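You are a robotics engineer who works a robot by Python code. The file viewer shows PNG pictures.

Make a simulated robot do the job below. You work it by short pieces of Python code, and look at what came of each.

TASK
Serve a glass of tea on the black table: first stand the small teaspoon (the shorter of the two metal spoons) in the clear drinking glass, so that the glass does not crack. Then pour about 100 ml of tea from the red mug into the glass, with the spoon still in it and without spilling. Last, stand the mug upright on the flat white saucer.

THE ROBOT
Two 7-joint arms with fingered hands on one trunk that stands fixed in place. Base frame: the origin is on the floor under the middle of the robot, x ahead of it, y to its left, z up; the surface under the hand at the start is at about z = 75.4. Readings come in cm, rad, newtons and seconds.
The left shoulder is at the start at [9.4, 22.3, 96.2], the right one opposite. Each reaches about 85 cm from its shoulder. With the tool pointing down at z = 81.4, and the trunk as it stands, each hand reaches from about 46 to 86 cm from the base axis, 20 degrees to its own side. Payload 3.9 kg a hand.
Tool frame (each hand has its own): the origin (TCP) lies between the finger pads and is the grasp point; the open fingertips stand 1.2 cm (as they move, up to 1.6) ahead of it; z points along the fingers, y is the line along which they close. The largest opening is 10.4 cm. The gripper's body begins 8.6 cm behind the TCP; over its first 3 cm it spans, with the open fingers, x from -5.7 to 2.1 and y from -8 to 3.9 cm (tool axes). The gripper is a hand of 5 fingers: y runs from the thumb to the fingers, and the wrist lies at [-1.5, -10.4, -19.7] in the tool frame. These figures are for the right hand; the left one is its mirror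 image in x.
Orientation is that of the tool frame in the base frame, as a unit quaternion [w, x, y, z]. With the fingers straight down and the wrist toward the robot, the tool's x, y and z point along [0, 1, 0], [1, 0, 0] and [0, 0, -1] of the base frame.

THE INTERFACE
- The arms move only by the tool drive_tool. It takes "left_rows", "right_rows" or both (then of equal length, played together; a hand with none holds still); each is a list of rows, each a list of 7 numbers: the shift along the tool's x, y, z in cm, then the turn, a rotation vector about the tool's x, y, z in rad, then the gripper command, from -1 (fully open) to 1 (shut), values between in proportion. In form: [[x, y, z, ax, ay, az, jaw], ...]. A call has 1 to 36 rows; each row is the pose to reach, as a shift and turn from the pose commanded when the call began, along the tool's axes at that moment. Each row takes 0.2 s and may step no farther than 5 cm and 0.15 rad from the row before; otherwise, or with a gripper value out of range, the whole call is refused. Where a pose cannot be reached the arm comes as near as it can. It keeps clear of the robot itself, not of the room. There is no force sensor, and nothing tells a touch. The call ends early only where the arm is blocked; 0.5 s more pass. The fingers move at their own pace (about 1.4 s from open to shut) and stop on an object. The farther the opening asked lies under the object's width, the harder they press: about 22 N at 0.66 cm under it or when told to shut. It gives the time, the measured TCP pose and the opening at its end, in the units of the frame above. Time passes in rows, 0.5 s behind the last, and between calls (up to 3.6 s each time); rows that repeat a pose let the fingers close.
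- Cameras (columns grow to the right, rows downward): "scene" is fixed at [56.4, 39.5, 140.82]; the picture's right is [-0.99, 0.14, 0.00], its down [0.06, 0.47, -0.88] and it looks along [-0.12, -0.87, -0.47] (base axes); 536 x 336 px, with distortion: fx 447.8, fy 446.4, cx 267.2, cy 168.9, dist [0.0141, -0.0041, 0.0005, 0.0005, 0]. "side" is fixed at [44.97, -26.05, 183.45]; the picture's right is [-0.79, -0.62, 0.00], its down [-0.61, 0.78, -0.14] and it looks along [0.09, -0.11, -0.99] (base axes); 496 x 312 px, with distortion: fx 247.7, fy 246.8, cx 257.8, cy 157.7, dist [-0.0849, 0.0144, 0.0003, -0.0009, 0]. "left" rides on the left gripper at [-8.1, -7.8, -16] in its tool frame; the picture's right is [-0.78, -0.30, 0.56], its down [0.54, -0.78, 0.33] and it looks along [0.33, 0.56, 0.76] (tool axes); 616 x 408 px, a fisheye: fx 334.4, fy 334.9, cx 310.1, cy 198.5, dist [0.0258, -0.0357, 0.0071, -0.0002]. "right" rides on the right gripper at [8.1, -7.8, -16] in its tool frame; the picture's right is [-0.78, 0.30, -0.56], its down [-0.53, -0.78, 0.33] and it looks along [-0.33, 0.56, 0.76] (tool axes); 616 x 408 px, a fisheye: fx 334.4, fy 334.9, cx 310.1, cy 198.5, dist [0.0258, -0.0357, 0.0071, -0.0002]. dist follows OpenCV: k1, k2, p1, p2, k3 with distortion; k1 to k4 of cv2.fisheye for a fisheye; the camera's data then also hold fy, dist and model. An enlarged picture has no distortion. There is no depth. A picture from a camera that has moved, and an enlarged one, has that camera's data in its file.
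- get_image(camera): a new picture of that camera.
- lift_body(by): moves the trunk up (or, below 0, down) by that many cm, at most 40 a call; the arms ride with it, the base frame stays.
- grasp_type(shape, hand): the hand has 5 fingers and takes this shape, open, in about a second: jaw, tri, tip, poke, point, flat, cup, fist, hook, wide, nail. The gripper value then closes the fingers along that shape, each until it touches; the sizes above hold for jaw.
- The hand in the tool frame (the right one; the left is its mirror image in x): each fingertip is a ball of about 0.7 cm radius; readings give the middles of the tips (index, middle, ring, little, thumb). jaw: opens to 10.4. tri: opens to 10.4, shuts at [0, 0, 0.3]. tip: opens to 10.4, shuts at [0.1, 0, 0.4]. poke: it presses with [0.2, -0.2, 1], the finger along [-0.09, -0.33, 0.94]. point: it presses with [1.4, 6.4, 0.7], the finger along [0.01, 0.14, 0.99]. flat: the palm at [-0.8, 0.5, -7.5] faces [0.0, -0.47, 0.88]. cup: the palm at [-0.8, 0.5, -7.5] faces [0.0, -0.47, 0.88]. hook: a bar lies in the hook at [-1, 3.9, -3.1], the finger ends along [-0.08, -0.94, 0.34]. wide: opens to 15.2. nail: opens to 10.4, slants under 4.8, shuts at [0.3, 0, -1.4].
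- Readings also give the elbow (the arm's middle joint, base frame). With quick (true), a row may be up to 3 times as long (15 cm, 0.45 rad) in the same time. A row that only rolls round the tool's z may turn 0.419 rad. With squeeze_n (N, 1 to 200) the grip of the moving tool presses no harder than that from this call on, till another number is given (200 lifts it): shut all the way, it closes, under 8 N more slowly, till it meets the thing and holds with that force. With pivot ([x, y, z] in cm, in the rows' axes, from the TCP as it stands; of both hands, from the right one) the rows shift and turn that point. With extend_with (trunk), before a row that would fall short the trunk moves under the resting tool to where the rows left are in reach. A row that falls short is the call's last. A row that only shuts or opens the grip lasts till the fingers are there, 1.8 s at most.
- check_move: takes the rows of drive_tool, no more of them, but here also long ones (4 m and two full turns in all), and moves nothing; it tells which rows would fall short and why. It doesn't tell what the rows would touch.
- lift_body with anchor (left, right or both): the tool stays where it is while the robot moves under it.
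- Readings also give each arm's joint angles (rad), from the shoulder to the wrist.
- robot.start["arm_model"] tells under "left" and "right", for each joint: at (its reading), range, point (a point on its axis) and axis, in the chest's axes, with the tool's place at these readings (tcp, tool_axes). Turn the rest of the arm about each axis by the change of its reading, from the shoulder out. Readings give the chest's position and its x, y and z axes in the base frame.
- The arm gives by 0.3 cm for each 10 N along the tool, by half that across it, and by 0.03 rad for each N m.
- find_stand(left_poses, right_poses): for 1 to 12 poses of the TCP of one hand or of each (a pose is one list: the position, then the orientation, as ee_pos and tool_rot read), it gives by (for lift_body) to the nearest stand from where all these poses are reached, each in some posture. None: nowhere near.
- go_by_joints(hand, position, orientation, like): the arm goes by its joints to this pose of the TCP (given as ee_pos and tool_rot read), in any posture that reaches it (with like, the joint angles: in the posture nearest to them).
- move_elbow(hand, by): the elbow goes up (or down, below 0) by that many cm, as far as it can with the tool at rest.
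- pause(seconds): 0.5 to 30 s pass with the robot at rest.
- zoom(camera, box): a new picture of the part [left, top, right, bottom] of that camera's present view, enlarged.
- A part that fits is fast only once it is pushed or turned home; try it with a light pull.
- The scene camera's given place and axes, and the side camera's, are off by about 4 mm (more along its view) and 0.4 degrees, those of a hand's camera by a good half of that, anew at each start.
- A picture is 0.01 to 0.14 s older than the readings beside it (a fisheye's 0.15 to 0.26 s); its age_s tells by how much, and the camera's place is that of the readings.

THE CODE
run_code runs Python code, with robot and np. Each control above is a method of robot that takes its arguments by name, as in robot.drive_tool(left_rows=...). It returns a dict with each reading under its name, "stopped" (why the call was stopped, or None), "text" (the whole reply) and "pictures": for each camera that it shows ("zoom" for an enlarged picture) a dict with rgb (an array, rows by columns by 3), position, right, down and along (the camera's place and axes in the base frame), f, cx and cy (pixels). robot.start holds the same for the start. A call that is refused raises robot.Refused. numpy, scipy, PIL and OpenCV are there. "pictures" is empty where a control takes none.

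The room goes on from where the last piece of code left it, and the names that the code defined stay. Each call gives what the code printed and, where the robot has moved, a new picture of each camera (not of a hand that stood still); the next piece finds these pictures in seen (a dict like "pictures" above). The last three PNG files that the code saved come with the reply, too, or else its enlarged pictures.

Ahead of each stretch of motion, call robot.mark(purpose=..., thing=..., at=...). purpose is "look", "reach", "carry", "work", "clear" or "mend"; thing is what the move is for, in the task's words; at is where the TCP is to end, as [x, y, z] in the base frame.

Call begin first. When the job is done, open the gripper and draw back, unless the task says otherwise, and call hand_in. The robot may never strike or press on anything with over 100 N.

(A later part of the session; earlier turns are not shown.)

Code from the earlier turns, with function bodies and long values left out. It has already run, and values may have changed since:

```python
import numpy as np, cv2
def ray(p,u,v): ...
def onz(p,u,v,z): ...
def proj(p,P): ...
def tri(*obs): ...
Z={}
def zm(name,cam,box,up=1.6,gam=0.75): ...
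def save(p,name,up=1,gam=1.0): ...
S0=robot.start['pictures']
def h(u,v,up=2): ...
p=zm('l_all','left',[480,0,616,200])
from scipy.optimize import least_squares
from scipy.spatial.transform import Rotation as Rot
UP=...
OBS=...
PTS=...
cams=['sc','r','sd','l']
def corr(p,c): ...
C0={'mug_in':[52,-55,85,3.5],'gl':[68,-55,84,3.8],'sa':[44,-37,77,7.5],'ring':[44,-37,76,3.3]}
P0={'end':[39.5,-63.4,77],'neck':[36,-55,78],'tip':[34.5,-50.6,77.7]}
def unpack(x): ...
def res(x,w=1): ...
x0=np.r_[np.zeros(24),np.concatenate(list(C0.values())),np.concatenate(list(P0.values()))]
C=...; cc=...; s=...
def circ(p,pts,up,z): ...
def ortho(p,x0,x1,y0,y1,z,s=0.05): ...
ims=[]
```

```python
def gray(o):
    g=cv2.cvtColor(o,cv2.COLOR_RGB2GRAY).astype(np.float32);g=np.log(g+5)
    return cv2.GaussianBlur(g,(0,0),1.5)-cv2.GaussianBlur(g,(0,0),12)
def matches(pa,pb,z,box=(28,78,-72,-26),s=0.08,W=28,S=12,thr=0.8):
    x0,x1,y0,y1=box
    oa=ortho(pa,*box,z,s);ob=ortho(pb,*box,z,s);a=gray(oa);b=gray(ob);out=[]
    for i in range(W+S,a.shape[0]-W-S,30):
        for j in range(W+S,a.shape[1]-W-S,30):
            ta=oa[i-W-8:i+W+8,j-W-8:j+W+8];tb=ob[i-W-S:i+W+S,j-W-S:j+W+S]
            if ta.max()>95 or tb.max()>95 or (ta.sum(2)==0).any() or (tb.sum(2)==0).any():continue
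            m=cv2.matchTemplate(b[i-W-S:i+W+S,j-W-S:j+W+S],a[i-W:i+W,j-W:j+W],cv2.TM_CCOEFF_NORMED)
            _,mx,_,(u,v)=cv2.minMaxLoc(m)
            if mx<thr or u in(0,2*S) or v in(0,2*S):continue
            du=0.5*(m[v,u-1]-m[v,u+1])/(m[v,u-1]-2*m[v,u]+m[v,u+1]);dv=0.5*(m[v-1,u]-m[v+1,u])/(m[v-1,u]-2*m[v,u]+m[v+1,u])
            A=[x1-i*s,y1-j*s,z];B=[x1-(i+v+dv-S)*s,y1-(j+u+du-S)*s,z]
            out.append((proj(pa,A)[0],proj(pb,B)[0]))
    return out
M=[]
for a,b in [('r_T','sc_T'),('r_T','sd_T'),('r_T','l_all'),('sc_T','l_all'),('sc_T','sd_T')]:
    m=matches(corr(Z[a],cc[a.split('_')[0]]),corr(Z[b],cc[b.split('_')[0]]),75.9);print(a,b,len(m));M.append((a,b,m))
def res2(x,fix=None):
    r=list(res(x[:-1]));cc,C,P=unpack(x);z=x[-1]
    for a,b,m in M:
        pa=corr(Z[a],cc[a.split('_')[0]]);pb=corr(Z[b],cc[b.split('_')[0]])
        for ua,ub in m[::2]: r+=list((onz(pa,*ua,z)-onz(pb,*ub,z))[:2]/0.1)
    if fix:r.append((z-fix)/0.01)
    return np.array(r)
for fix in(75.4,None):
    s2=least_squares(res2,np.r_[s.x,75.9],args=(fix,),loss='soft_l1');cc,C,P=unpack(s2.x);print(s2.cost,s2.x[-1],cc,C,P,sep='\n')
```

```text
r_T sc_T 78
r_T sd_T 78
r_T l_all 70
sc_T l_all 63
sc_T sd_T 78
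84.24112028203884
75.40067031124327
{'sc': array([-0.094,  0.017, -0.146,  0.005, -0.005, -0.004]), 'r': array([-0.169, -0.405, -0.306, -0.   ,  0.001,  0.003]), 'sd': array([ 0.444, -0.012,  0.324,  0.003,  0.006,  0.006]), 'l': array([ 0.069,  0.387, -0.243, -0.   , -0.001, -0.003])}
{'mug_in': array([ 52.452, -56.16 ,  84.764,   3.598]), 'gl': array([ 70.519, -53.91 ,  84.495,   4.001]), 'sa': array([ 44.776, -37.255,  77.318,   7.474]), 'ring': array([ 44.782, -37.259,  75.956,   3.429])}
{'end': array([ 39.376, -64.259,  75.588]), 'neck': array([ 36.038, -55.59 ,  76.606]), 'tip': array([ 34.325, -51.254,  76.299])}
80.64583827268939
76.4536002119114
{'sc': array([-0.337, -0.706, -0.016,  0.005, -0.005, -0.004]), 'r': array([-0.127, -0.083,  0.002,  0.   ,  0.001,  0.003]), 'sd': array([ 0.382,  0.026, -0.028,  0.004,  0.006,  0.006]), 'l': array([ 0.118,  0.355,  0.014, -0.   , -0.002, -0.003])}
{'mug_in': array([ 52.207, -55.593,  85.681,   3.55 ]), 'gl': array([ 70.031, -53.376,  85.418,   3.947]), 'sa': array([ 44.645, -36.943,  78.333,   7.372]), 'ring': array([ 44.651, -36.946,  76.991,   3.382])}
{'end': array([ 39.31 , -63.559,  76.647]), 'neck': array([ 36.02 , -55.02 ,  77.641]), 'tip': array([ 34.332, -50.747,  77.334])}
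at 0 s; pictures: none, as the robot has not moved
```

```python
s2=least_squares(res2,np.r_[s.x,75.8],args=(75.8,),loss='soft_l1');cc,C,P=unpack(s2.x);print(s2.cost,cc,C,P,sep='\n');ZT=75.8
def cz(n): return corr(Z[n],cc[n.split('_')[0]])
def draw(p,circles,up=2,gam=0.7,pts=()):
    a=cv2.resize((255*(p['rgb']/255.)**gam).astype(np.uint8),None,fx=up,fy=up,interpolation=cv2.INTER_CUBIC)
    t=np.linspace(0,2*np.pi,60,endpoint=False)
    for (x,y,z,r),col in circles:
        uv=(proj(p,np.stack([x+r*np.cos(t),y+r*np.sin(t),z+0*t],1))+0.5)*up-0.5
        for u,v in uv: cv2.circle(a,(int(round(u)),int(round(v))),1,col,-1)
    for X,col in pts:
        for u,v in (proj(p,X)+0.5)*up-0.5: cv2.circle(a,(int(round(u)),int(round(v))),2,col,-1)
    return a
def fitc(c0,obs,r=None):
    def f(a):
        rr=a[1] if r is None else r
        return np.array([np.linalg.norm(onz(cz(n),*h(u,v,UP[n]),a[0])[:2]-c0[:2])-rr for n,pts in obs for u,v in pts])
    s=least_squares(f,[78,3.4]);return s.x,np.abs(s.fun).max()
mg=C['mug_in'];gl=C['gl']
tea=[('r_mug',[(380,327),(470,347),(540,393),(595,480),(612,570),(600,645),(575,693)]),('l_all',[(830,291),(880,277),(930,272),(980,279)]),('sd_mug',[(530,411),(575,401),(625,422),(649,465)])]
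print('tea',fitc(mg,tea),fitc(mg,tea,mg[3]))
print('mug floor',fitc(mg,[('r_mug',[(365,372),(420,397),(470,437),(520,500),(541,580),(535,660)])]))
print('mug base',fitc(mg,[('r_mug',[(93,570),(110,670),(170,760),(250,815),(320,830)]),('sc_mug',[(375,575),(430,617),(520,633),(620,620),(690,578)]),('l_all',[(683,455),(715,484),(790,497),(870,485)])]))
print('glass floor',fitc(gl,[('sc_glass',[(412,490),(450,428),(520,393),(600,382),(680,407),(712,460),(680,512),(600,545),(520,555),(440,538)])]))
print('glass base',fitc(gl,[('sc_glass',[(425,575),(480,603),(550,611),(630,598),(690,563),(718,525)]),('r_glass',[(188,610),(215,695),(280,770),(380,809),(440,803)]),('l_all',[(326,352),(370,367),(430,356),(470,330)])]))
print('handle',tri((cz('r_mug'),*h(900,490,1.6)),(cz('sd_mug'),*h(606,298))), tri((cz('r_mug'),*h(740,490,1.6)),(cz('sd_mug'),*h(595,373)),(cz('sc_mug'),*h(437,155))))
sc0=corr(S0['scene'],cc['sc']);sd0=corr(S0['side'],cc['sd'])
print('leaf',tri((cz('sd_mug'),*h(613,158)),(corr(Z['sc_jug'],cc['sc']),*h(1034,532))))
print('tub',tri((sc0,138,184),(sd0,263,70)),'pot',tri((sc0,209,132),(sd0,320,68)),'bowl',tri((sc0,275,139),(sd0,360,94)))
print('wall',onz(sc0,60,250,ZT),onz(sc0,100,160,ZT))
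```

```text
82.00728751439665
{'sc': array([-0.173, -0.162, -0.073,  0.005, -0.005, -0.004]), 'r': array([-0.151, -0.22 , -0.167, -0.   ,  0.001,  0.003]), 'sd': array([0.42 , 0.04 , 0.23 , 0.004, 0.006, 0.006]), 'l': array([ 0.089,  0.449, -0.119, -0.   , -0.001, -0.003])}
{'mug_in': array([ 52.367, -55.885,  85.115,   3.581]), 'gl': array([ 70.348, -53.647,  84.848,   3.982]), 'sa': array([ 44.731, -37.069,  77.704,   7.438]), 'ring': array([ 44.738, -37.073,  76.349,   3.412])}
{'end': array([ 39.354, -63.936,  75.99 ]), 'neck': array([ 36.033, -55.313,  77.   ]), 'tip': array([ 34.329, -51.   ,  76.692])}
tea (array([79.926,  3.443]), np.float64(0.06315672994792587)) (array([79.73,  3.4 ]), np.float64(0.1390950303309939))
mug floor (array([77.284,  3.564]), np.float64(0.0588010239473058))
mug base (array([75.897,  3.664]), np.float64(0.10165119608201456))
glass floor (array([77.135,  3.284]), np.float64(0.1345568123687344))
glass base (array([75.714,  3.359]), np.float64(0.12607292358756128))
handle (array([ 55.683, -61.738,  83.57 ]), [0.11, 0.11]) (array([ 54.04 , -58.966,  83.788]), [0.03, 0.01, 0.03])
leaf (array([ 58.814, -66.017,  85.581]), [0.02, 0.02])
tub (array([ 76.696, -69.991,  79.136]), [0.31, 0.31]) pot (array([ 56.325, -82.009,  87.972]), [0.08, 0.08]) bowl (array([ 36.045, -86.768,  82.147]), [0.09, 0.09])
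wall [ 91.792 -47.792  75.8  ] [ 91.011 -93.022  75.8  ]
at 0 s; pictures: none, as the robot has not moved
```

```python
from scipy.spatial.transform import Slerp
def q2R(q): return Rot.from_quat([q[1],q[2],q[3],q[0]]).as_matrix()
def R2q(R):
    q=Rot.from_matrix(R).as_quat();return [q[3],q[0],q[1],q[2]]
def az(a): a=np.radians(a);return np.array([np.cos(a),np.sin(a),0])
UPV=np.array([0,0,1.])
def rot(axis,deg): return Rot.from_rotvec(np.array(axis)/np.linalg.norm(axis)*np.radians(deg)).as_matrix()
def Rspoon(xaz,lean):
    # tool x toward azimuth xaz; lean>0: z tips toward +x (hand leans to -x side)
    x=az(xaz);z=-UPV;y=np.cross(z,x);R=np.stack([x,y,z],1)
    return rot(y,lean)@R
def Rmug(a,pitch):
    z=az(a);x=UPV;y=np.cross(z,x);R=np.stack([x,y,z],1)
    return rot(y,-pitch)@R
def rel(p0,R0,p,R,j):
    return [*(R0.T@(np.array(p)-p0)),*Rot.from_matrix(R0.T@R).as_rotvec(),j]
st=robot.start
cur=[np.array(st['right_ee_pos']),q2R(st['right_tool_rot'])]
print(Rspoon(111,20),Rmug(-18,20))
def chk(poses):
    r=robot.check_move(right_rows=[rel(*cur,p,R,0) for p,R in poses]);print(r['text']);return r
sp=np.array([37.85,-60,76.9])
Rg=Rmug(-18,22);pg=np.array([52.5,-56,82])
def pourpose(paz,beta,tilt,lip):
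    R0=Rmug(paz-beta,22);d=az(paz);T=rot(np.cross(UPV,d),tilt)
    off=np.array([0,0,6.2-9.3])-4*d
    return np.array(lip)+T@off,T@R0
seq=[(sp+[0,0,8],Rspoon(111,20)),(sp,Rspoon(111,20)),(sp+[0,0,20],Rspoon(111,20)),([71,-56,97],Rspoon(111,-45)),([71,-56,86.5],Rspoon(111,-45)),([65,-50,97],Rspoon(111,-45))]
r=chk(seq);print(r.keys())
seq2=[(pg-10*Rg[:,2],Rg),(pg,Rg),(pg+[0,0,6],Rg),pourpose(10,40,45,[68.5,-54,87]),pourpose(10,40,80,[68.5,-54,87]),pourpose(10,40,0,[62,-54,92]),([44.7,-37,86],Rmug(0,22)),([44.7,-37,82.7],Rmug(0,22)),(np.array([44.7,-37,82.7])-8*Rmug(0,22)[:,2],Rmug(0,22))]
r=chk(seq+seq2)
print(robot.find_stand(right_poses=[[*p,*R2q(R)] for p,R in [seq[1],seq[4]]+seq2])['text'])
```

```text
[[-0.337  0.934 -0.123]
 [ 0.877  0.358  0.319]
 [ 0.342 -0.    -0.94 ]] [[ 0.325 -0.309  0.894]
 [-0.106 -0.951 -0.29 ]
 [ 0.94  -0.    -0.342]]
every row is in reach
right fingertips at the last pose, as now bent (base frame): [[70.4, -47.7, 96.7], [71.0, -48.8, 97.8], [71.3, -49.7, 99.3], [71.0, -49.5, 101.7], [59.6, -52.2, 97.1]]
dict_keys(['stopped', 'text', 'every row is in reach', 'right fingertips at the last pose, as now bent (base frame)', 'pictures'])
right hand would fall short: row 13, 14, 15 (row 13: joint 4 at its end (1 is at the shoulder); short by 6.5 cm and 0.175 rad; the last pose is in reach with the trunk moved by 15.0 cm; with extend_with the robot looks for a place from which the rows are in reach)
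right fingertips at the last pose, as now bent (base frame): [[37.9, -42.8, 86.3], [37.4, -42.9, 84.7], [36.3, -42.9, 83.3], [34.0, -42.7, 82.6], [37.6, -31.1, 85.8]]
by: None
at 0 s; pictures: scene, side
```

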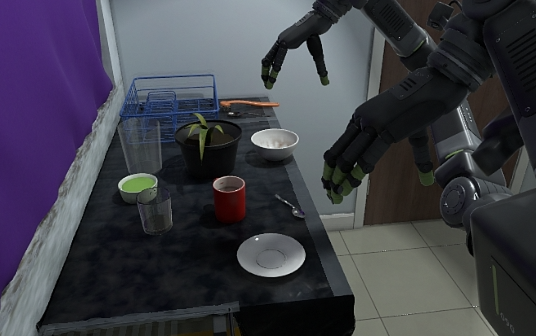

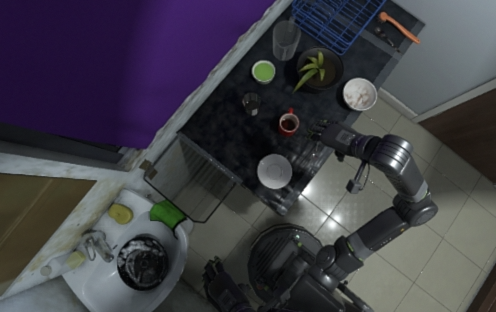

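```python
AM=st['arm_model']['right'];q_at=np.array(AM['at']);QR=np.array(AM['range']);JP=np.array(AM['point']);JA=np.array(AM['axis'])
chest=[np.array(st['chest position']),np.array(st['chest axes']).T]
def fk(q,ch=None):
    ch=ch or chest
    R=np.eye(3);t=np.zeros(3);pts=[]
    for i in range(7):
        pts.append(R@JP[i]+t)
        Ri=Rot.from_rotvec(JA[i]/np.linalg.norm(JA[i])*(q[i]-q_at[i])).as_matrix()
        t=R@(JP[i]-Ri@JP[i])+t;R=R@Ri
    p=R@np.array(AM['tcp'])+t;Rt=R@np.array(AM['tool_axes']).T
    return ch[1]@p+ch[0],ch[1]@Rt,np.array(pts)@ch[1].T+ch[0]
def ik(p,R,q0,w=0.05):
    def f(q):
        a,b,_=fk(q);return np.r_[a-p,20*Rot.from_matrix(b@R.T).as_rotvec(),w*(q-q0)]
    s=least_squares(f,np.clip(q0,QR[:,0]+1e-3,QR[:,1]-1e-3),bounds=(QR[:,0],QR[:,1]));return s.x,np.linalg.norm(s.fun[:6])
def follow(poses,q,show=True):
    p0,R0,_=fk(q)
    for p,R in poses:
        p=np.array(p,float);sl=Slerp([0,1],Rot.from_matrix([R0,R]));em=0
        for t in np.linspace(0,1,7)[1:]:
            q,e=ik(p0+(p-p0)*t,sl(t).as_matrix(),q);em=max(em,e)
        p0,R0=p,R;pts=fk(q)[2]
        if show:print(np.round(p,1),np.round(q,2),'err%.2f'%em,'elb',np.round(pts[3]),'wr',np.round(pts[5]))
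    return q
q0=np.array(st['right_joint angles'])
q1=follow(seq,q0);q2=follow(seq2[:6],q1)
for a in(30,45,60,75):
    R=Rmug(a,22);print(a);follow([([44.7,-37,86],R),([44.7,-37,82.7],R),(np.array([44.7,-37,82.7])-7*R[:,2],R)],q2)
```

```text
[ 37.8 -60.   84.9] [ 0.51  1.21  0.7   1.21  1.58 -1.99 -0.55] err0.00 elb [ 13. -53.  86.] wr [ 31. -71. 103.]
[ 37.8 -60.   76.9] [ 0.39  1.07  0.77  1.24  1.48 -1.93 -0.67] err0.00 elb [ 12. -52.  82.] wr [ 31. -71.  95.]
[ 37.8 -60.   96.9] [ 0.46  1.65  0.43  1.03  2.06 -1.86 -0.53] err0.00 elb [ 11. -55. 100.] wr [ 31. -71. 115.]
[ 71. -56.  97.] [-0.42  2.36  0.46  1.09  1.77 -0.62 -0.42] err0.00 elb [ 26. -45. 113.] wr [ 57. -48. 112.]
[ 71.  -56.   86.5] [-0.52  2.35  0.32  1.22  1.5  -0.39 -0.04] err0.00 elb [ 28. -45. 111.] wr [ 57. -48. 102.]
[ 65. -50.  97.] [-0.13  2.36  0.26  1.53  1.5  -0.63  0.  ] err0.00 elb [ 21. -45. 117.] wr [ 51. -42. 112.]
[ 43.7 -53.1  85.7] [ 0.16  0.68  0.49  2.45 -0.17 -1.64  2.1 ] err0.00 elb [  8. -44.  71.] wr [ 29. -37.  92.]
[ 52.5 -56.   82. ] [ 0.36  0.69  0.27  2.11 -0.27 -1.46  2.19] err0.00 elb [ 13. -44.  71.] wr [ 38. -40.  88.]
[ 52.5 -56.   88. ] [ 0.5   0.77  0.27  2.14 -0.17 -1.6   2.1 ] err0.00 elb [ 16. -45.  74.] wr [ 38. -40.  94.]
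[ 63.6 -54.9  87.6] [ 1.29  0.63 -0.45  1.38 -0.48 -1.9   1.6 ] err0.00 elb [ 33. -41.  83.] wr [ 59. -35.  97.]
[ 64.8 -54.7  90.4] [ 1.57  0.53 -0.7   0.96 -0.55 -1.91  1.12] err0.00 elb [ 37. -38.  89.] wr [ 66. -34.  99.]
[ 58.1 -54.7  88.9] [ 0.86  0.64 -0.04  1.89 -0.49 -1.74  2.15] err0.00 elb [ 25. -42.  75.] wr [ 47. -36.  95.]
30
[ 44.7 -37.   86. ] [-0.67  0.99  0.97  2.51  0.52 -0.73  2.18] err1.90 elb [ -4. -51.  86.] wr [ 24. -40.  92.]
[ 44.7 -37.   82.7] [-1.06  1.11  1.04  2.51 -0.   -0.66  2.72] err1.82 elb [ -3. -52.  92.] wr [ 24. -39.  88.]
[ 39.1 -40.2  85.3] [-0.99  0.76  1.21  2.51  0.74 -0.44  1.96] err1.91 elb [-12. -46.  89.] wr [ 18. -43.  91.]
45
[ 44.7 -37.   86. ] [-0.04  0.61  0.85  2.43  1.1  -1.09  1.29] err0.00 elb [  2. -42.  71.] wr [ 24. -43.  92.]
[ 44.7 -37.   82.7] [-0.09  0.53  0.81  2.41  1.07 -1.01  1.19] err0.00 elb [  0. -40.  70.] wr [ 24. -43.  89.]
[ 40.1 -41.6  85.3] [-0.19  0.54  1.1   2.37  1.37 -1.09  1.06] err0.00 elb [ -3. -41.  72.] wr [ 19. -48.  91.]
60
[ 44.7 -37.   86. ] [ 0.06  0.65  0.87  2.24  1.45 -1.19  0.95] err0.00 elb [  5. -43.  71.] wr [ 26. -48.  92.]
[ 44.7 -37.   82.7] [ 0.02  0.57  0.84  2.22  1.44 -1.15  0.85] err0.00 elb [  3. -41.  70.] wr [ 26. -48.  89.]
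[ 41.5 -42.6  85.3] [-0.01  0.63  1.05  2.11  1.62 -1.28  0.76] err0.00 elb [  3. -43.  72.] wr [ 23. -54.  91.]
75
[ 44.7 -37.   86. ] [ 0.2   0.7   0.81  2.03  1.68 -1.36  0.71] err0.00 elb [  8. -45.  72.] wr [ 30. -53.  92.]
[ 44.7 -37.   82.7] [ 0.17  0.64  0.79  2.01  1.66 -1.35  0.61] err0.00 elb [  7. -43.  71.] wr [ 30. -53.  89.]
[ 43.  -43.3  85.3] [ 0.18  0.74  0.92  1.84  1.78 -1.46  0.55] err0.00 elb [  8. -46.  73.] wr [ 28. -59.  91.]
at 0 s; pictures: none, as the robot has not moved
```

```python
from scipy.interpolate import PchipInterpolator
from scipy.spatial.transform import RotationSpline
def J(w): return float(np.clip(1-2*w/10.4,-1,1))
jaw=[-1.0];last=[st]
def plan(wps,v=3.0,w=0.11,ease=0.25,n=None):
    P=[cur[0]]+[np.array(a[0],float) for a in wps];R=[cur[1]]+[a[1] for a in wps];Jw=[jaw[0]]+[a[2] for a in wps]
    s=[0]
    for i in range(1,len(P)):
        s.append(s[-1]+max(np.linalg.norm(P[i]-P[i-1])/v,Rot.from_matrix(R[i-1].T@R[i]).magnitude()/w,1e-3))
    s=np.array(s);n=n or max(2,int(np.ceil(s[-1]/(1-ease))))
    t=np.linspace(0,1,400);vel=np.minimum(1,np.minimum(t,1-t)/ease) if ease else np.ones_like(t)
    u=np.cumsum(vel);u=(u-u[0])/(u[-1]-u[0]);ss=np.interp(np.arange(1,n+1)/n,t,u)*s[-1];ss=np.minimum(ss,s[-1])
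    pp=PchipInterpolator(s,np.array(P))(ss)
    rr=Slerp(s,Rot.from_matrix(R))(ss).as_matrix();jj=np.interp(ss,s,Jw)
    return [(pp[i],rr[i],float(jj[i])) for i in range(n)]
def show(r):
    print('t',r['time_s'],'stopped',r['stopped'],'pos',r['right_ee_pos'],'d',np.array(r['right_ee_pos'])-cur[0],'drot',Rot.from_matrix(q2R(r['right_tool_rot'])@cur[1].T).as_rotvec(),'open',r['right_opening'])
    print(' tips',r['right_fingertips'],'\n q',r['right_joint angles'],'elbow',r['right_elbow'],'chest',r['chest position'])
def run(poses,**kw):
    assert len(poses)<=36,len(poses)
    rows=[[float(x) for x in rel(*cur,p,R,j)] for p,R,j in poses]
    r=robot.drive_tool(right_rows=rows,**kw)
    cur[0],cur[1]=np.array(poses[-1][0]),poses[-1][1];jaw[0]=poses[-1][2];last[0]=r;show(r)
    if r['stopped']:print(r['text'])
    return r
def test(poses):
    r=robot.check_move(right_rows=[[float(x) for x in rel(*cur,p,R,j)] for p,R,j in poses]);print(len(poses),r['text'].split('\n')[0])
sd_=(P['tip']-P['end'])*[1,1,0];sd_/=np.linalg.norm(sd_);sa=np.degrees(np.arctan2(sd_[1],sd_[0]));print(sa)
g=P['end']+4.2*sd_;g[2]=ZT+1.05
Rs=Rspoon(sa,20)
pre=g+[0,0,6]
ps=plan([(pre,Rs,J(3.0))]);test(ps)
robot.mark(purpose='reach',thing='small teaspoon',at=[float(x) for x in g])
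r=robot.grasp_type(shape='tip',hand='right');show(r)
r=run(ps)
```

```text
111.22749996200208
15 every row is in reach
t 0.9 stopped None pos [37.6, -48.2, 112.37] d [ 0.03  0.   -0.05] drot [0. 0. 0.] open 10.33
 tips [[0.04, 5.8, 0.23], [-0.93, -0.31, -4.23], [-2.43, -0.81, -5.07], [-3.7, -0.89, -5.49], [0.05, -5.92, 0.13]] 
 q [0.675, 2.046, 0.375, 1.51, 2.025, -1.663, 0.113] elbow [5.4, -51.08, 111.26] chest [5.63, -0.2, 97.28]
t 5.2 stopped None pos [38.0, -60.04, 83.15] d [ 0.167 -0.019  0.3  ] drot [-0.003 -0.004 -0.001] open 2.84
 tips [[0.03, 2.09, 0.45], [-0.89, -0.39, -4.66], [-2.55, -0.74, -5.49], [-3.68, -0.72, -6.22], [-0.06, -2.31, 0.37]] 
 q [0.218, 1.265, 0.784, 1.243, 1.73, -1.847, -0.578] elbow [10.21, -53.82, 87.78] chest [5.65, -0.28, 97.51]
at 5 s; pictures: scene, right, side
```

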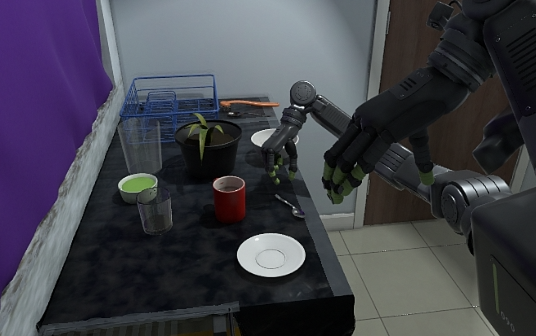

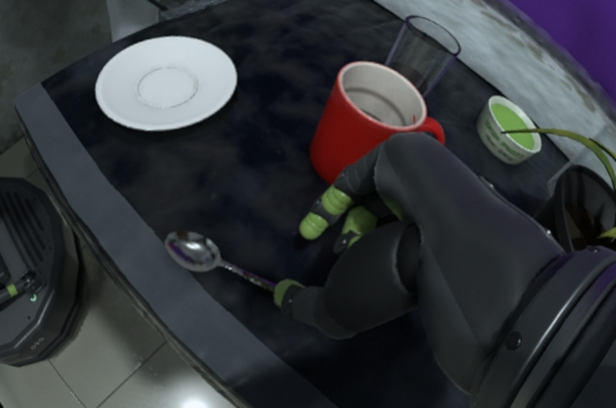

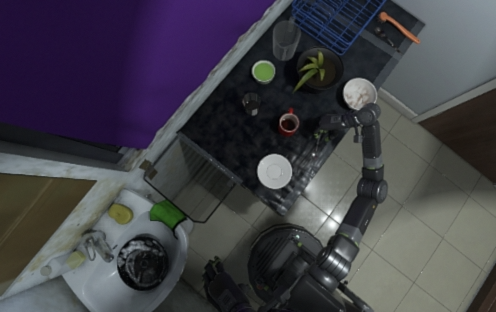

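```python
r1=last[0]
p=zm('r2_spoon','right',[155,170,365,340]);save(p,'a',2,0.6)
p=zm('sc_f','scene',[245,162,335,222]);save(p,'b',2,0.6)
p=zm('r2_T','right',[60,20,380,300]);
p=zm('r2_mug','right',[300,5,470,185]);save(p,'c',2,0.7)
def tipsW(r): return np.array(r['right_ee_pos'])+np.array(r['right_fingertips'])@q2R(r['right_tool_rot']).T
print(tipsW(r1)[[0,4]]);print((proj(cz('sc_f'),tipsW(r1)[[0,4]])+.5)*2,(proj(Z['r2_spoon'],tipsW(r1)[[0,4]])+.5)*2)
print((proj(Z['r2_spoon'],list(P.values()))+.5)*2)
```

```text
[[ 39.885 -59.117  82.741]
 [ 35.822 -60.809  82.776]]
[[391.054 222.805]
 [548.597 173.279]] [[935.608 456.005]
 [822.991 809.843]]
[[1039.225  888.195]
 [ 447.305  623.083]
 [ 129.811  504.401]]
at 5 s; pictures: a.png, b.png, c.png
```

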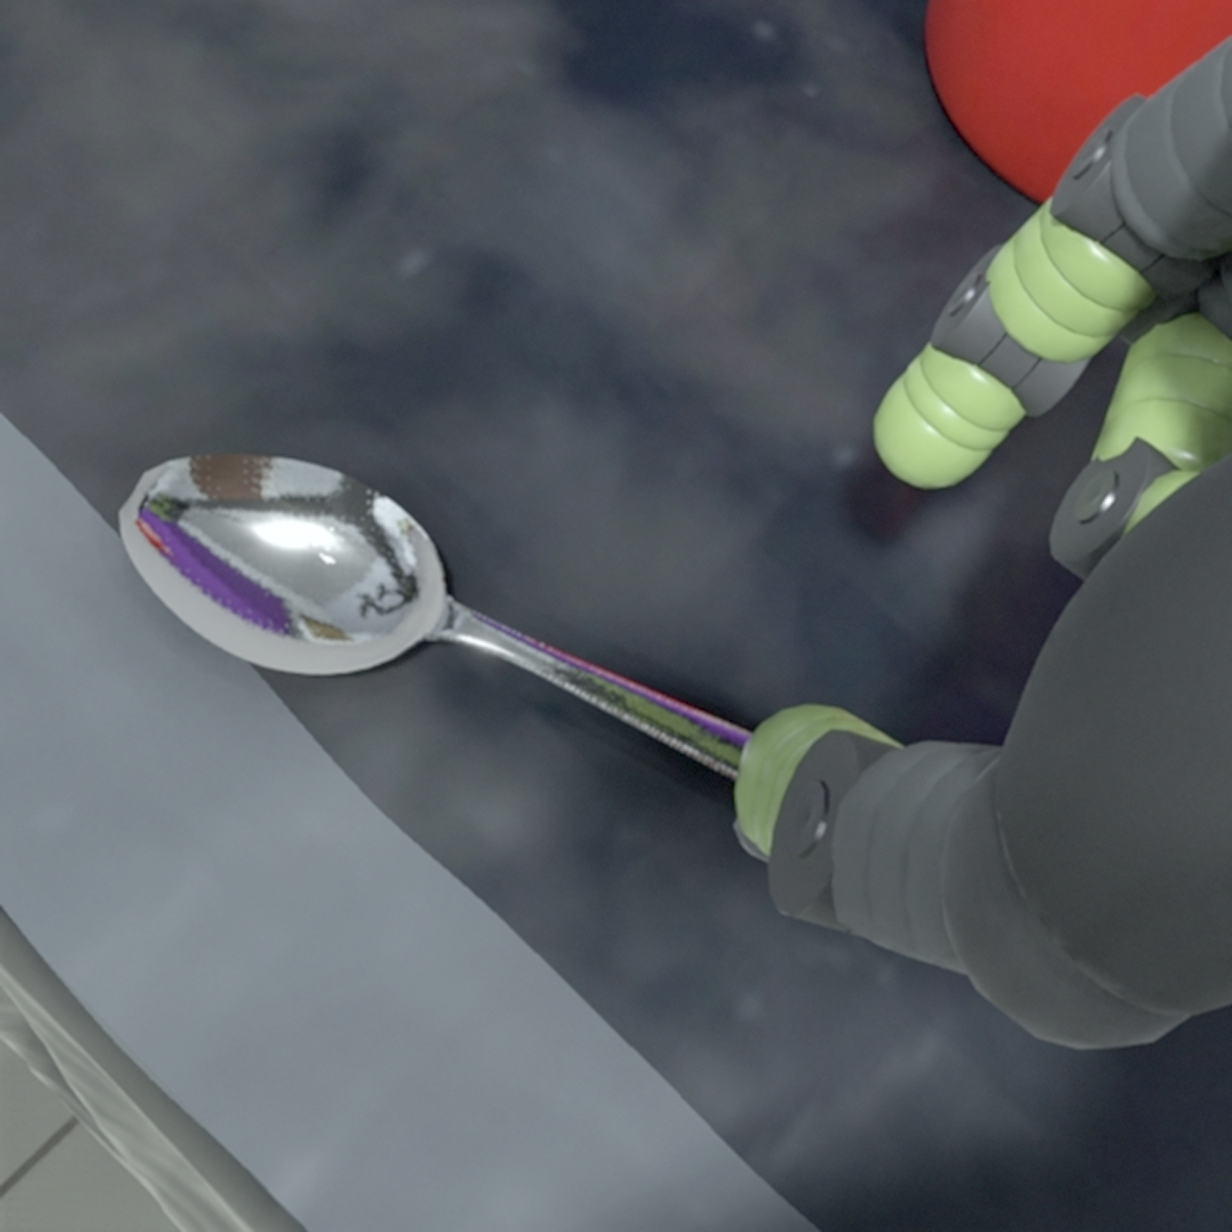

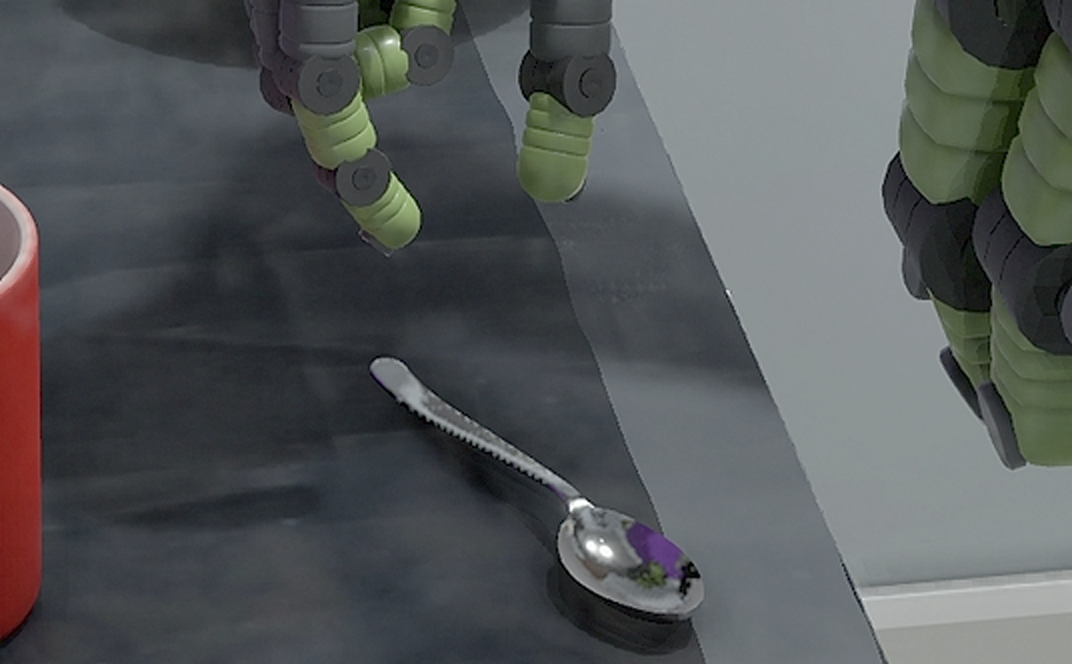

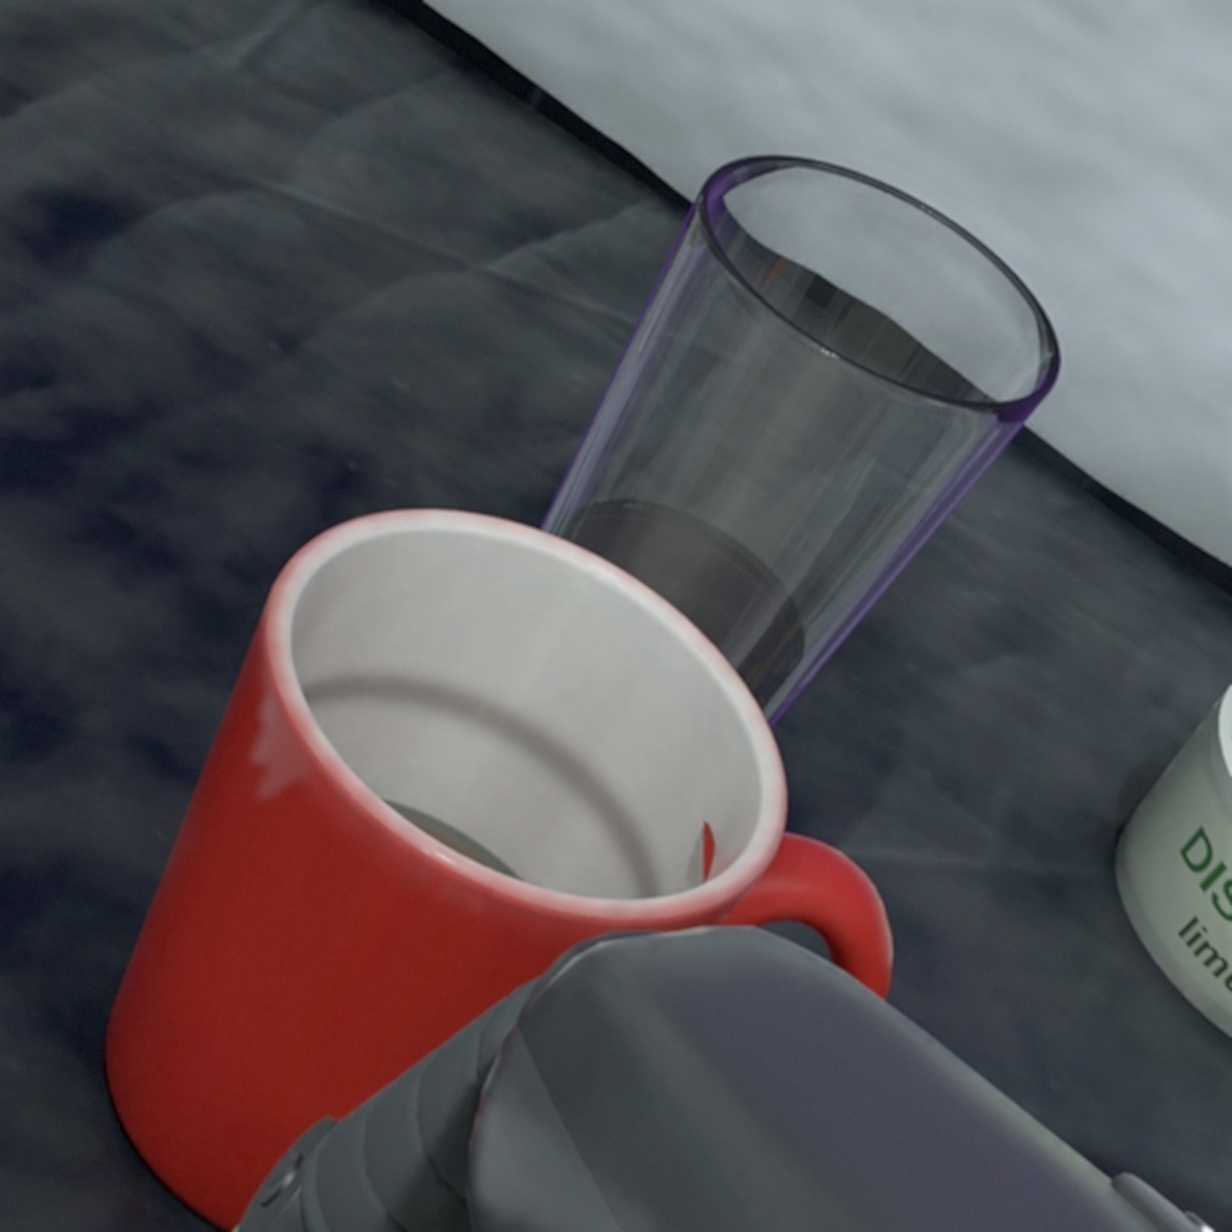

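```python
UP.update({'r2_spoon':2,'sc_f':2,'r2_mug':2})
POSE={'r':q2R(st['right_tool_rot']),'r2':q2R(r1['right_tool_rot'])}
def camc(n,cc):
    k=n.split('_')[0]
    if k in POSE:
        R=POSE[k];c=cc['r'];return corr(Z[n],np.r_[R@c[:3],R@c[3:]])
    return corr(Z[n],cc[k])
OBS2=OBS+[('mug_in','r2_mug',[(291,650),(320,570),(380,535),(440,528),(560,558),(680,640),(750,735),(762,800),(730,865),(640,901),(540,888),(420,828),(330,740)]),
('gl','r2_mug',[(696,205),(725,167),(780,155),(880,180),(980,243),(1045,315),(1060,365),(1035,408),(1000,415),(900,388),(790,328),(715,255)])]
PTS2=PTS+[('neck','r2_spoon',(450,620)),('tip','r2_spoon',(126,500))]
FIX=[(tipsW(r1)[0],'sc_f',(393,222),0.08),(tipsW(r1)[4],'sc_f',(551,170),0.08),(tipsW(r1)[0],'r2_spoon',(935,432),0.08)]
cc0=dict(cc);cc0['r']=np.r_[POSE['r'].T@cc['r'][:3],POSE['r'].T@cc['r'][3:]]
for a,b in[('r2_T','r_T'),('r2_T','sc_T')]:
    m=matches(camc(a,cc0),camc(b,cc0),75.8,thr=0.7);print(len(m));M.append((a,b,m))
def res3(x):
    cc,C,P=unpack(x);r=[];z=x[-1]
    for k,im,pts in OBS2:
        p=camc(im,cc)
        for u,v in pts:
            X=onz(p,*h(u,v,UP[im]),C[k][2]);r.append((np.linalg.norm(X[:2]-C[k][:2])-C[k][3])/0.07)
    for k,im,uv in PTS2:
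        o,d=ray(camc(im,cc),*h(*uv,UP[im]));e=P[k]-o;r+=list((e-d*(e@d))/0.1)
    for X,im,uv,sg in FIX:
        o,d=ray(camc(im,cc),*h(*uv,UP[im]));e=X-o;r+=list((e-d*(e@d))/sg)
    for c in cams:
        s=1 if c in('sc','sd') else 0.6
        r+=list(cc[c][:3]/(0.35*s))+list(cc[c][3:]/(0.005*s))
    for a,b,m in M:
        pa=camc(a,cc);pb=camc(b,cc)
        for ua,ub in m[::2]: r+=list((onz(pa,*ua,z)-onz(pb,*ub,z))[:2]/0.12)
    return np.array(r)
s3=least_squares(res3,s2.x,loss='soft_l1');cc,C,P=unpack(s3.x);print(s3.cost,s3.x[-1],cc,C,P,sep='\n')
```

```text
40
19
88.76352301862973
75.48253033020103
{'sc': array([-0.068, -0.123, -0.052,  0.006, -0.005, -0.004]), 'r': array([-0.367, -0.075,  0.223,  0.003, -0.002, -0.001]), 'sd': array([0.358, 0.061, 0.233, 0.001, 0.005, 0.006]), 'l': array([ 0.117,  0.301, -0.193, -0.   , -0.001, -0.004])}
{'mug_in': array([ 52.437, -56.203,  84.899,   3.589]), 'gl': array([ 70.488, -54.   ,  84.604,   3.995]), 'sa': array([ 44.779, -37.343,  77.429,   7.466]), 'ring': array([ 44.784, -37.348,  76.066,   3.426])}
{'end': array([ 39.36 , -64.342,  75.683]), 'neck': array([ 36.042, -55.663,  76.712]), 'tip': array([ 34.316, -51.311,  76.417])}
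at 5 s; pictures: none, as the robot has not moved
```

```python
ZT=75.45
sd_=(P['tip']-P['end'])*[1,1,0];Ls=np.linalg.norm(sd_);sd_/=Ls;sa=np.degrees(np.arctan2(sd_[1],sd_[0]));nn=np.cross(UPV,sd_);print(sa,Ls)
p=camc('sc_spoon',cc)
for uv in[(428,231),(445,250),(462,269),(490,286),(520,303),(560,326),(600,351),(625,370),(642,386)]:
    o,d=ray(p,*h(*uv));X=o+d*((P['end']-o)@nn)/(d@nn);print(uv,round((X-P['end'])@sd_,2),round(X[2]-ZT,2))
p=camc('r_spoon',cc)
for a,b in[((950,502),(950,553)),((770,502),(770,548)),((600,508),(600,540)),((370,429),(350,619))]:
    A=onz(p,*h(*a),76.1);B=onz(p,*h(*b),76.1);print((A-P['end'])@sd_,(A-P['end'])@nn,(B-P['end'])@nn)
p=camc('r2_spoon',cc)
for uv in[(750,733),(735,780)]:
    A=onz(p,*h(*uv),76.05);print((A-P['end'])@sd_,(A-P['end'])@nn)
p=zm('sc_f2','scene',[268,165,308,192]);save(p,'a',2,0.6)
```

```text
111.15805815180168 13.97334265499856
(428, 231) 0.04 0.24
(445, 250) 0.82 0.15
(462, 269) 1.6 0.05
(490, 286) 2.85 0.28
(520, 303) 4.17 0.55
(560, 326) 5.89 0.89
(600, 351) 7.57 1.18
(625, 370) 8.61 1.27
(642, 386) 9.31 1.25
0.9888141476362606 -0.4534533311532388 0.4088660054897666
4.498392325199155 -0.4373910842926619 0.3143135763691085
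7.58895594528326 -0.32779271457944453 0.17893329295301208
11.656908959314546 -1.5281780677567773 1.35429602595751
4.823592479722172 -0.3921717054802206
4.783541332584207 0.3076617451738231
at 5 s; pictures: a.png
```

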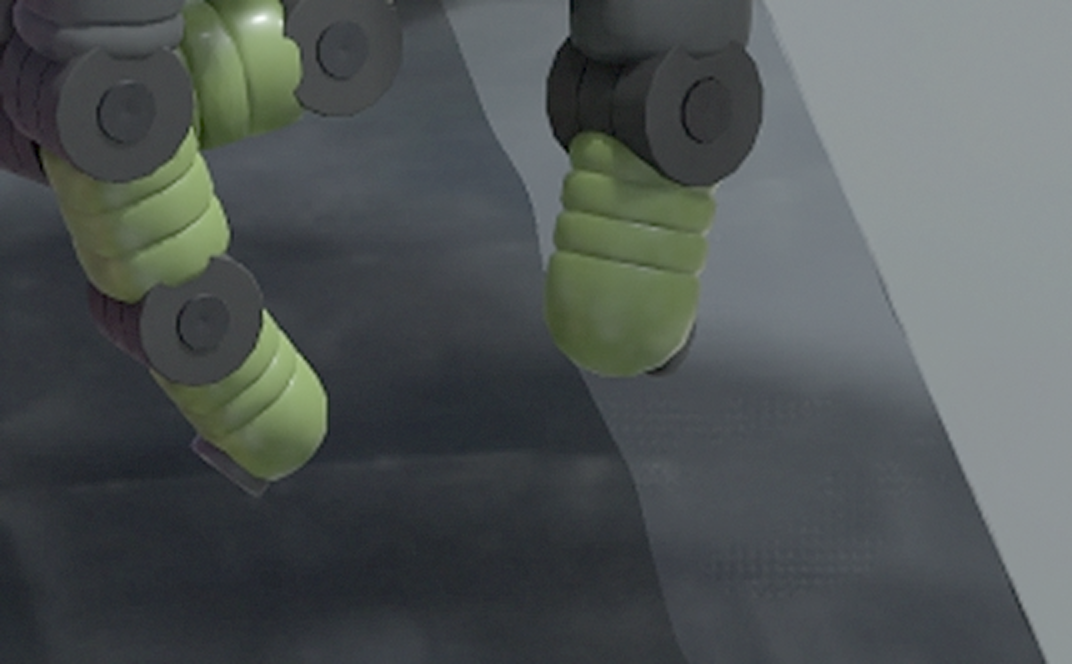

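```python
g=P['end']+4.55*sd_-0.08*nn;g[2]=ZT+1.27
off=np.array(last[0]['right_ee_pos'])-cur[0]
ps=plan([(g-off,Rs,J(2.2))],v=1.2,ease=0.35);print(len(ps),g)
r=run(ps);print(tipsW(r)[[0,4]])
p=zm('r3_spoon','right',[215,185,365,335]);save(p,'a',1.6,0.6)
p=zm('sc_f3','scene',[262,188,312,222]);save(p,'b',2,0.6)
```

```text
9 [ 37.792 -60.07   76.72 ]
t 7.5 stopped None pos [37.63, -60.07, 76.66] d [ 0.005 -0.019  0.24 ] drot [-0.001 -0.    -0.002] open 2.21
 tips [[-0.01, 1.8, 0.4], [-0.89, -0.39, -4.66], [-2.55, -0.74, -5.49], [-3.67, -0.86, -6.19], [0.15, -1.86, 0.35]] 
 q [0.178, 1.15, 0.775, 1.253, 1.655, -1.791, -0.667] elbow [9.43, -53.01, 84.14] chest [5.64, -0.26, 97.51]
[[ 39.263 -59.303  76.28 ]
 [ 35.801 -60.497  76.383]]
at 8 s; pictures: scene, right, side, a.png, b.png
```

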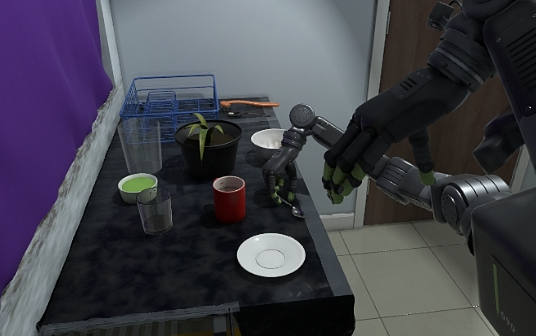

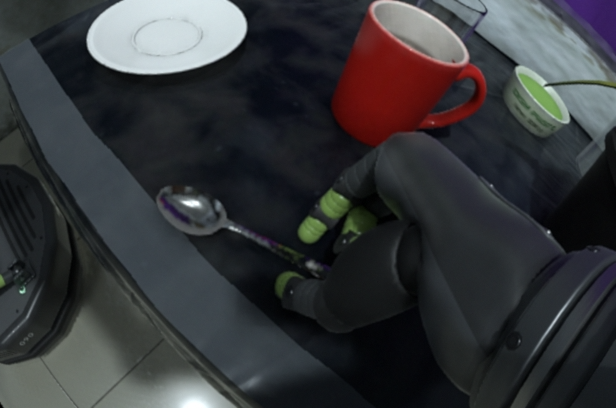

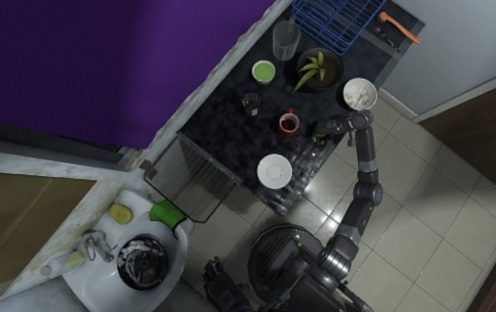

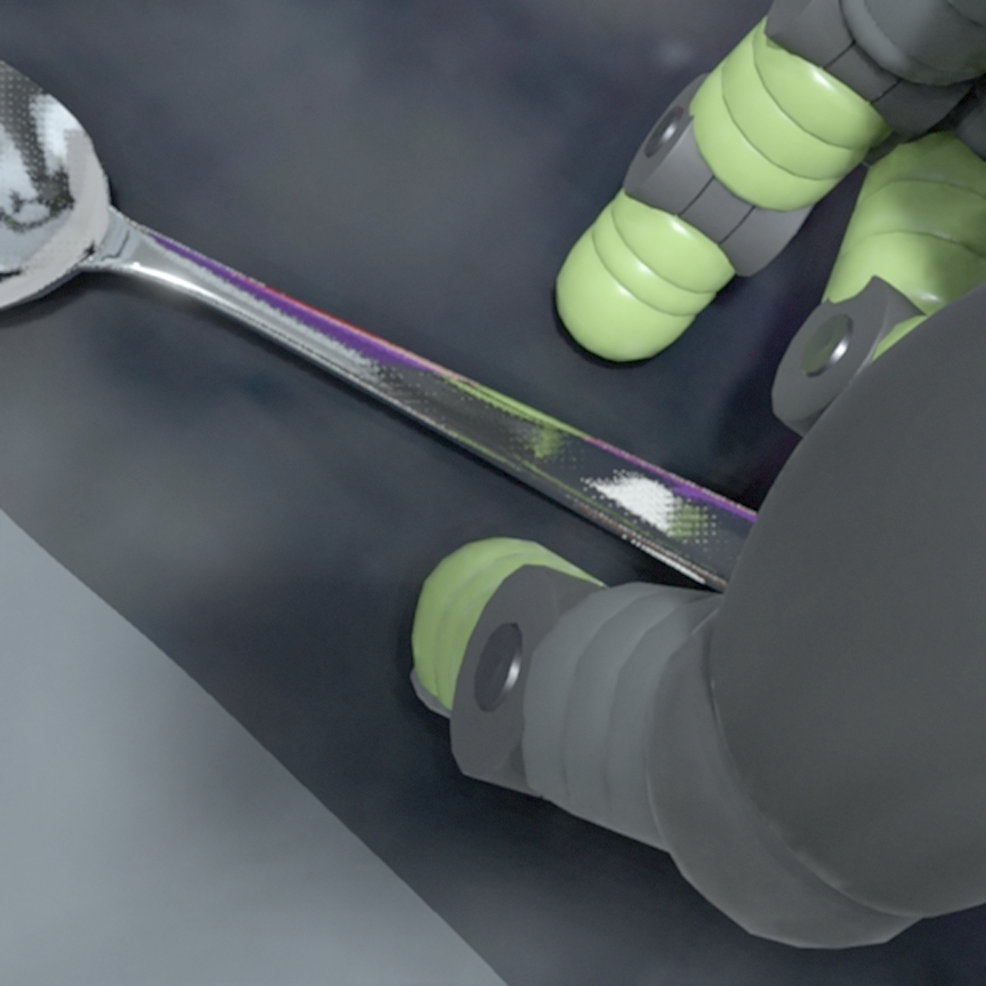

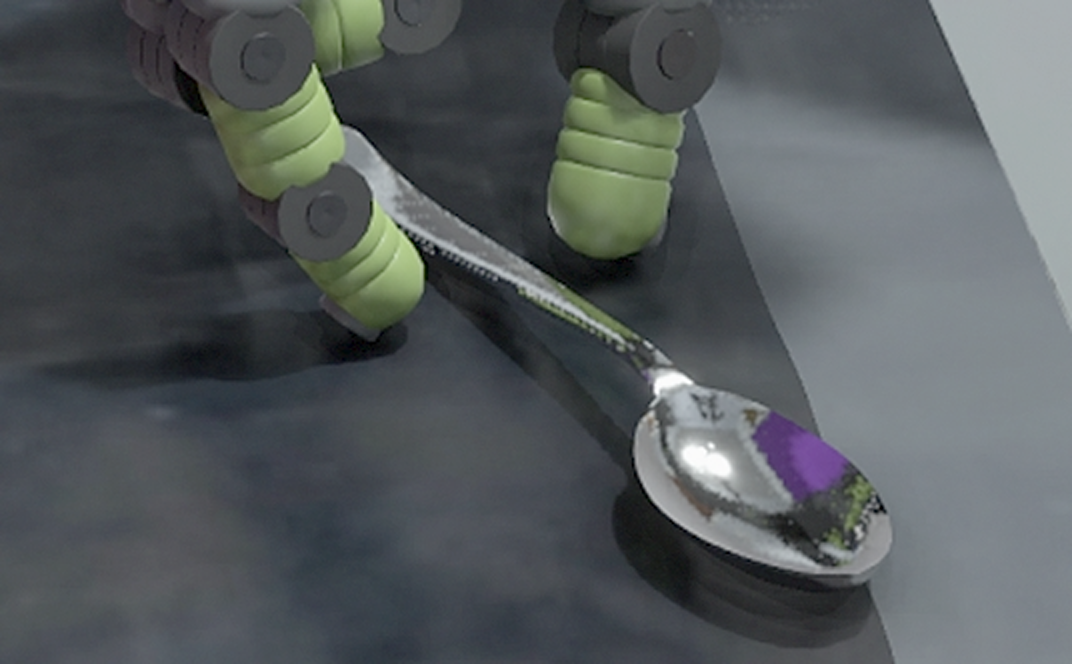

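```python
r=run([(cur[0],Rs,1.0)],squeeze_n=12)
print(tipsW(r)[[0,4]])
p=zm('r4_spoon','right',[215,185,365,335]);save(p,'a',1.4,0.6)
if r['right_opening']>0.3:
    robot.mark(purpose='carry',thing='small teaspoon',at=[72,-54.5,86.5])
    r=run(plan([(cur[0]+[0,0,5],Rs,1.0)],v=1.2,ease=0.35))
    p=zm('r5_spoon','right',[145,150,365,335]);save(p,'b',1.6,0.6)
    p=zm('sc_f5','scene',[250,165,330,222]);save(p,'c',2,0.6)
```

```text
t 9.1 stopped None pos [37.76, -60.04, 76.7] d [0.135 0.011 0.28 ] drot [-0.001 -0.005 -0.002] open 0.02
 tips [[0.25, 0.49, 0.43], [-0.95, -0.42, -5.04], [-2.53, -0.64, -5.95], [-3.72, -0.79, -6.49], [0.09, -0.66, 0.36]] 
 q [0.18, 1.154, 0.775, 1.251, 1.656, -1.791, -0.667] elbow [9.29, -52.72, 84.45] chest [5.6, -0.23, 97.52]
[[ 38.081 -59.507  76.382]
 [ 37.071 -60.085  76.389]]
at 9 s; pictures: scene, right, side, a.png
```

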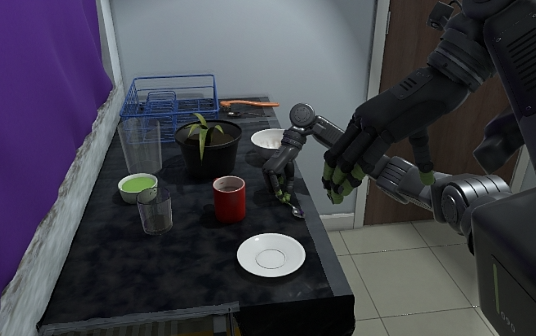

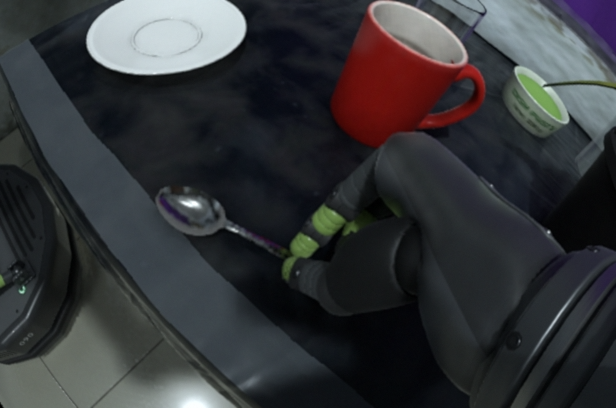

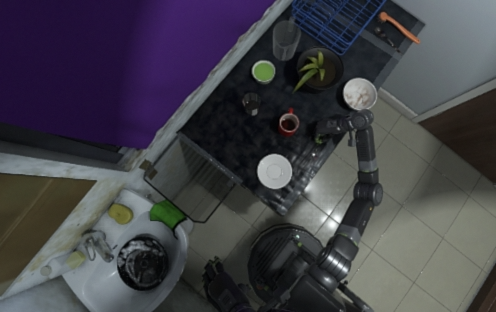

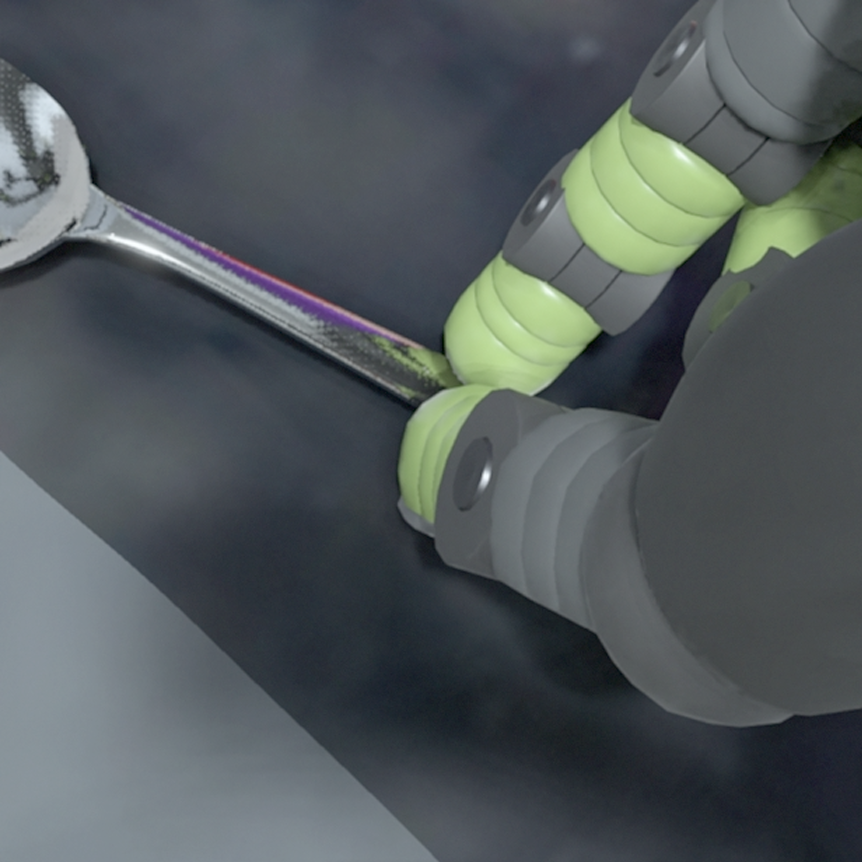

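```python
p=zm('sc_f4','scene',[262,188,312,222]);save(p,'b',2,0.6)
p=zm('r4b','right',[255,220,335,300]);save(p,'a',1.4,0.6)
```

```text
at 9 s; pictures: b.png, a.png
```

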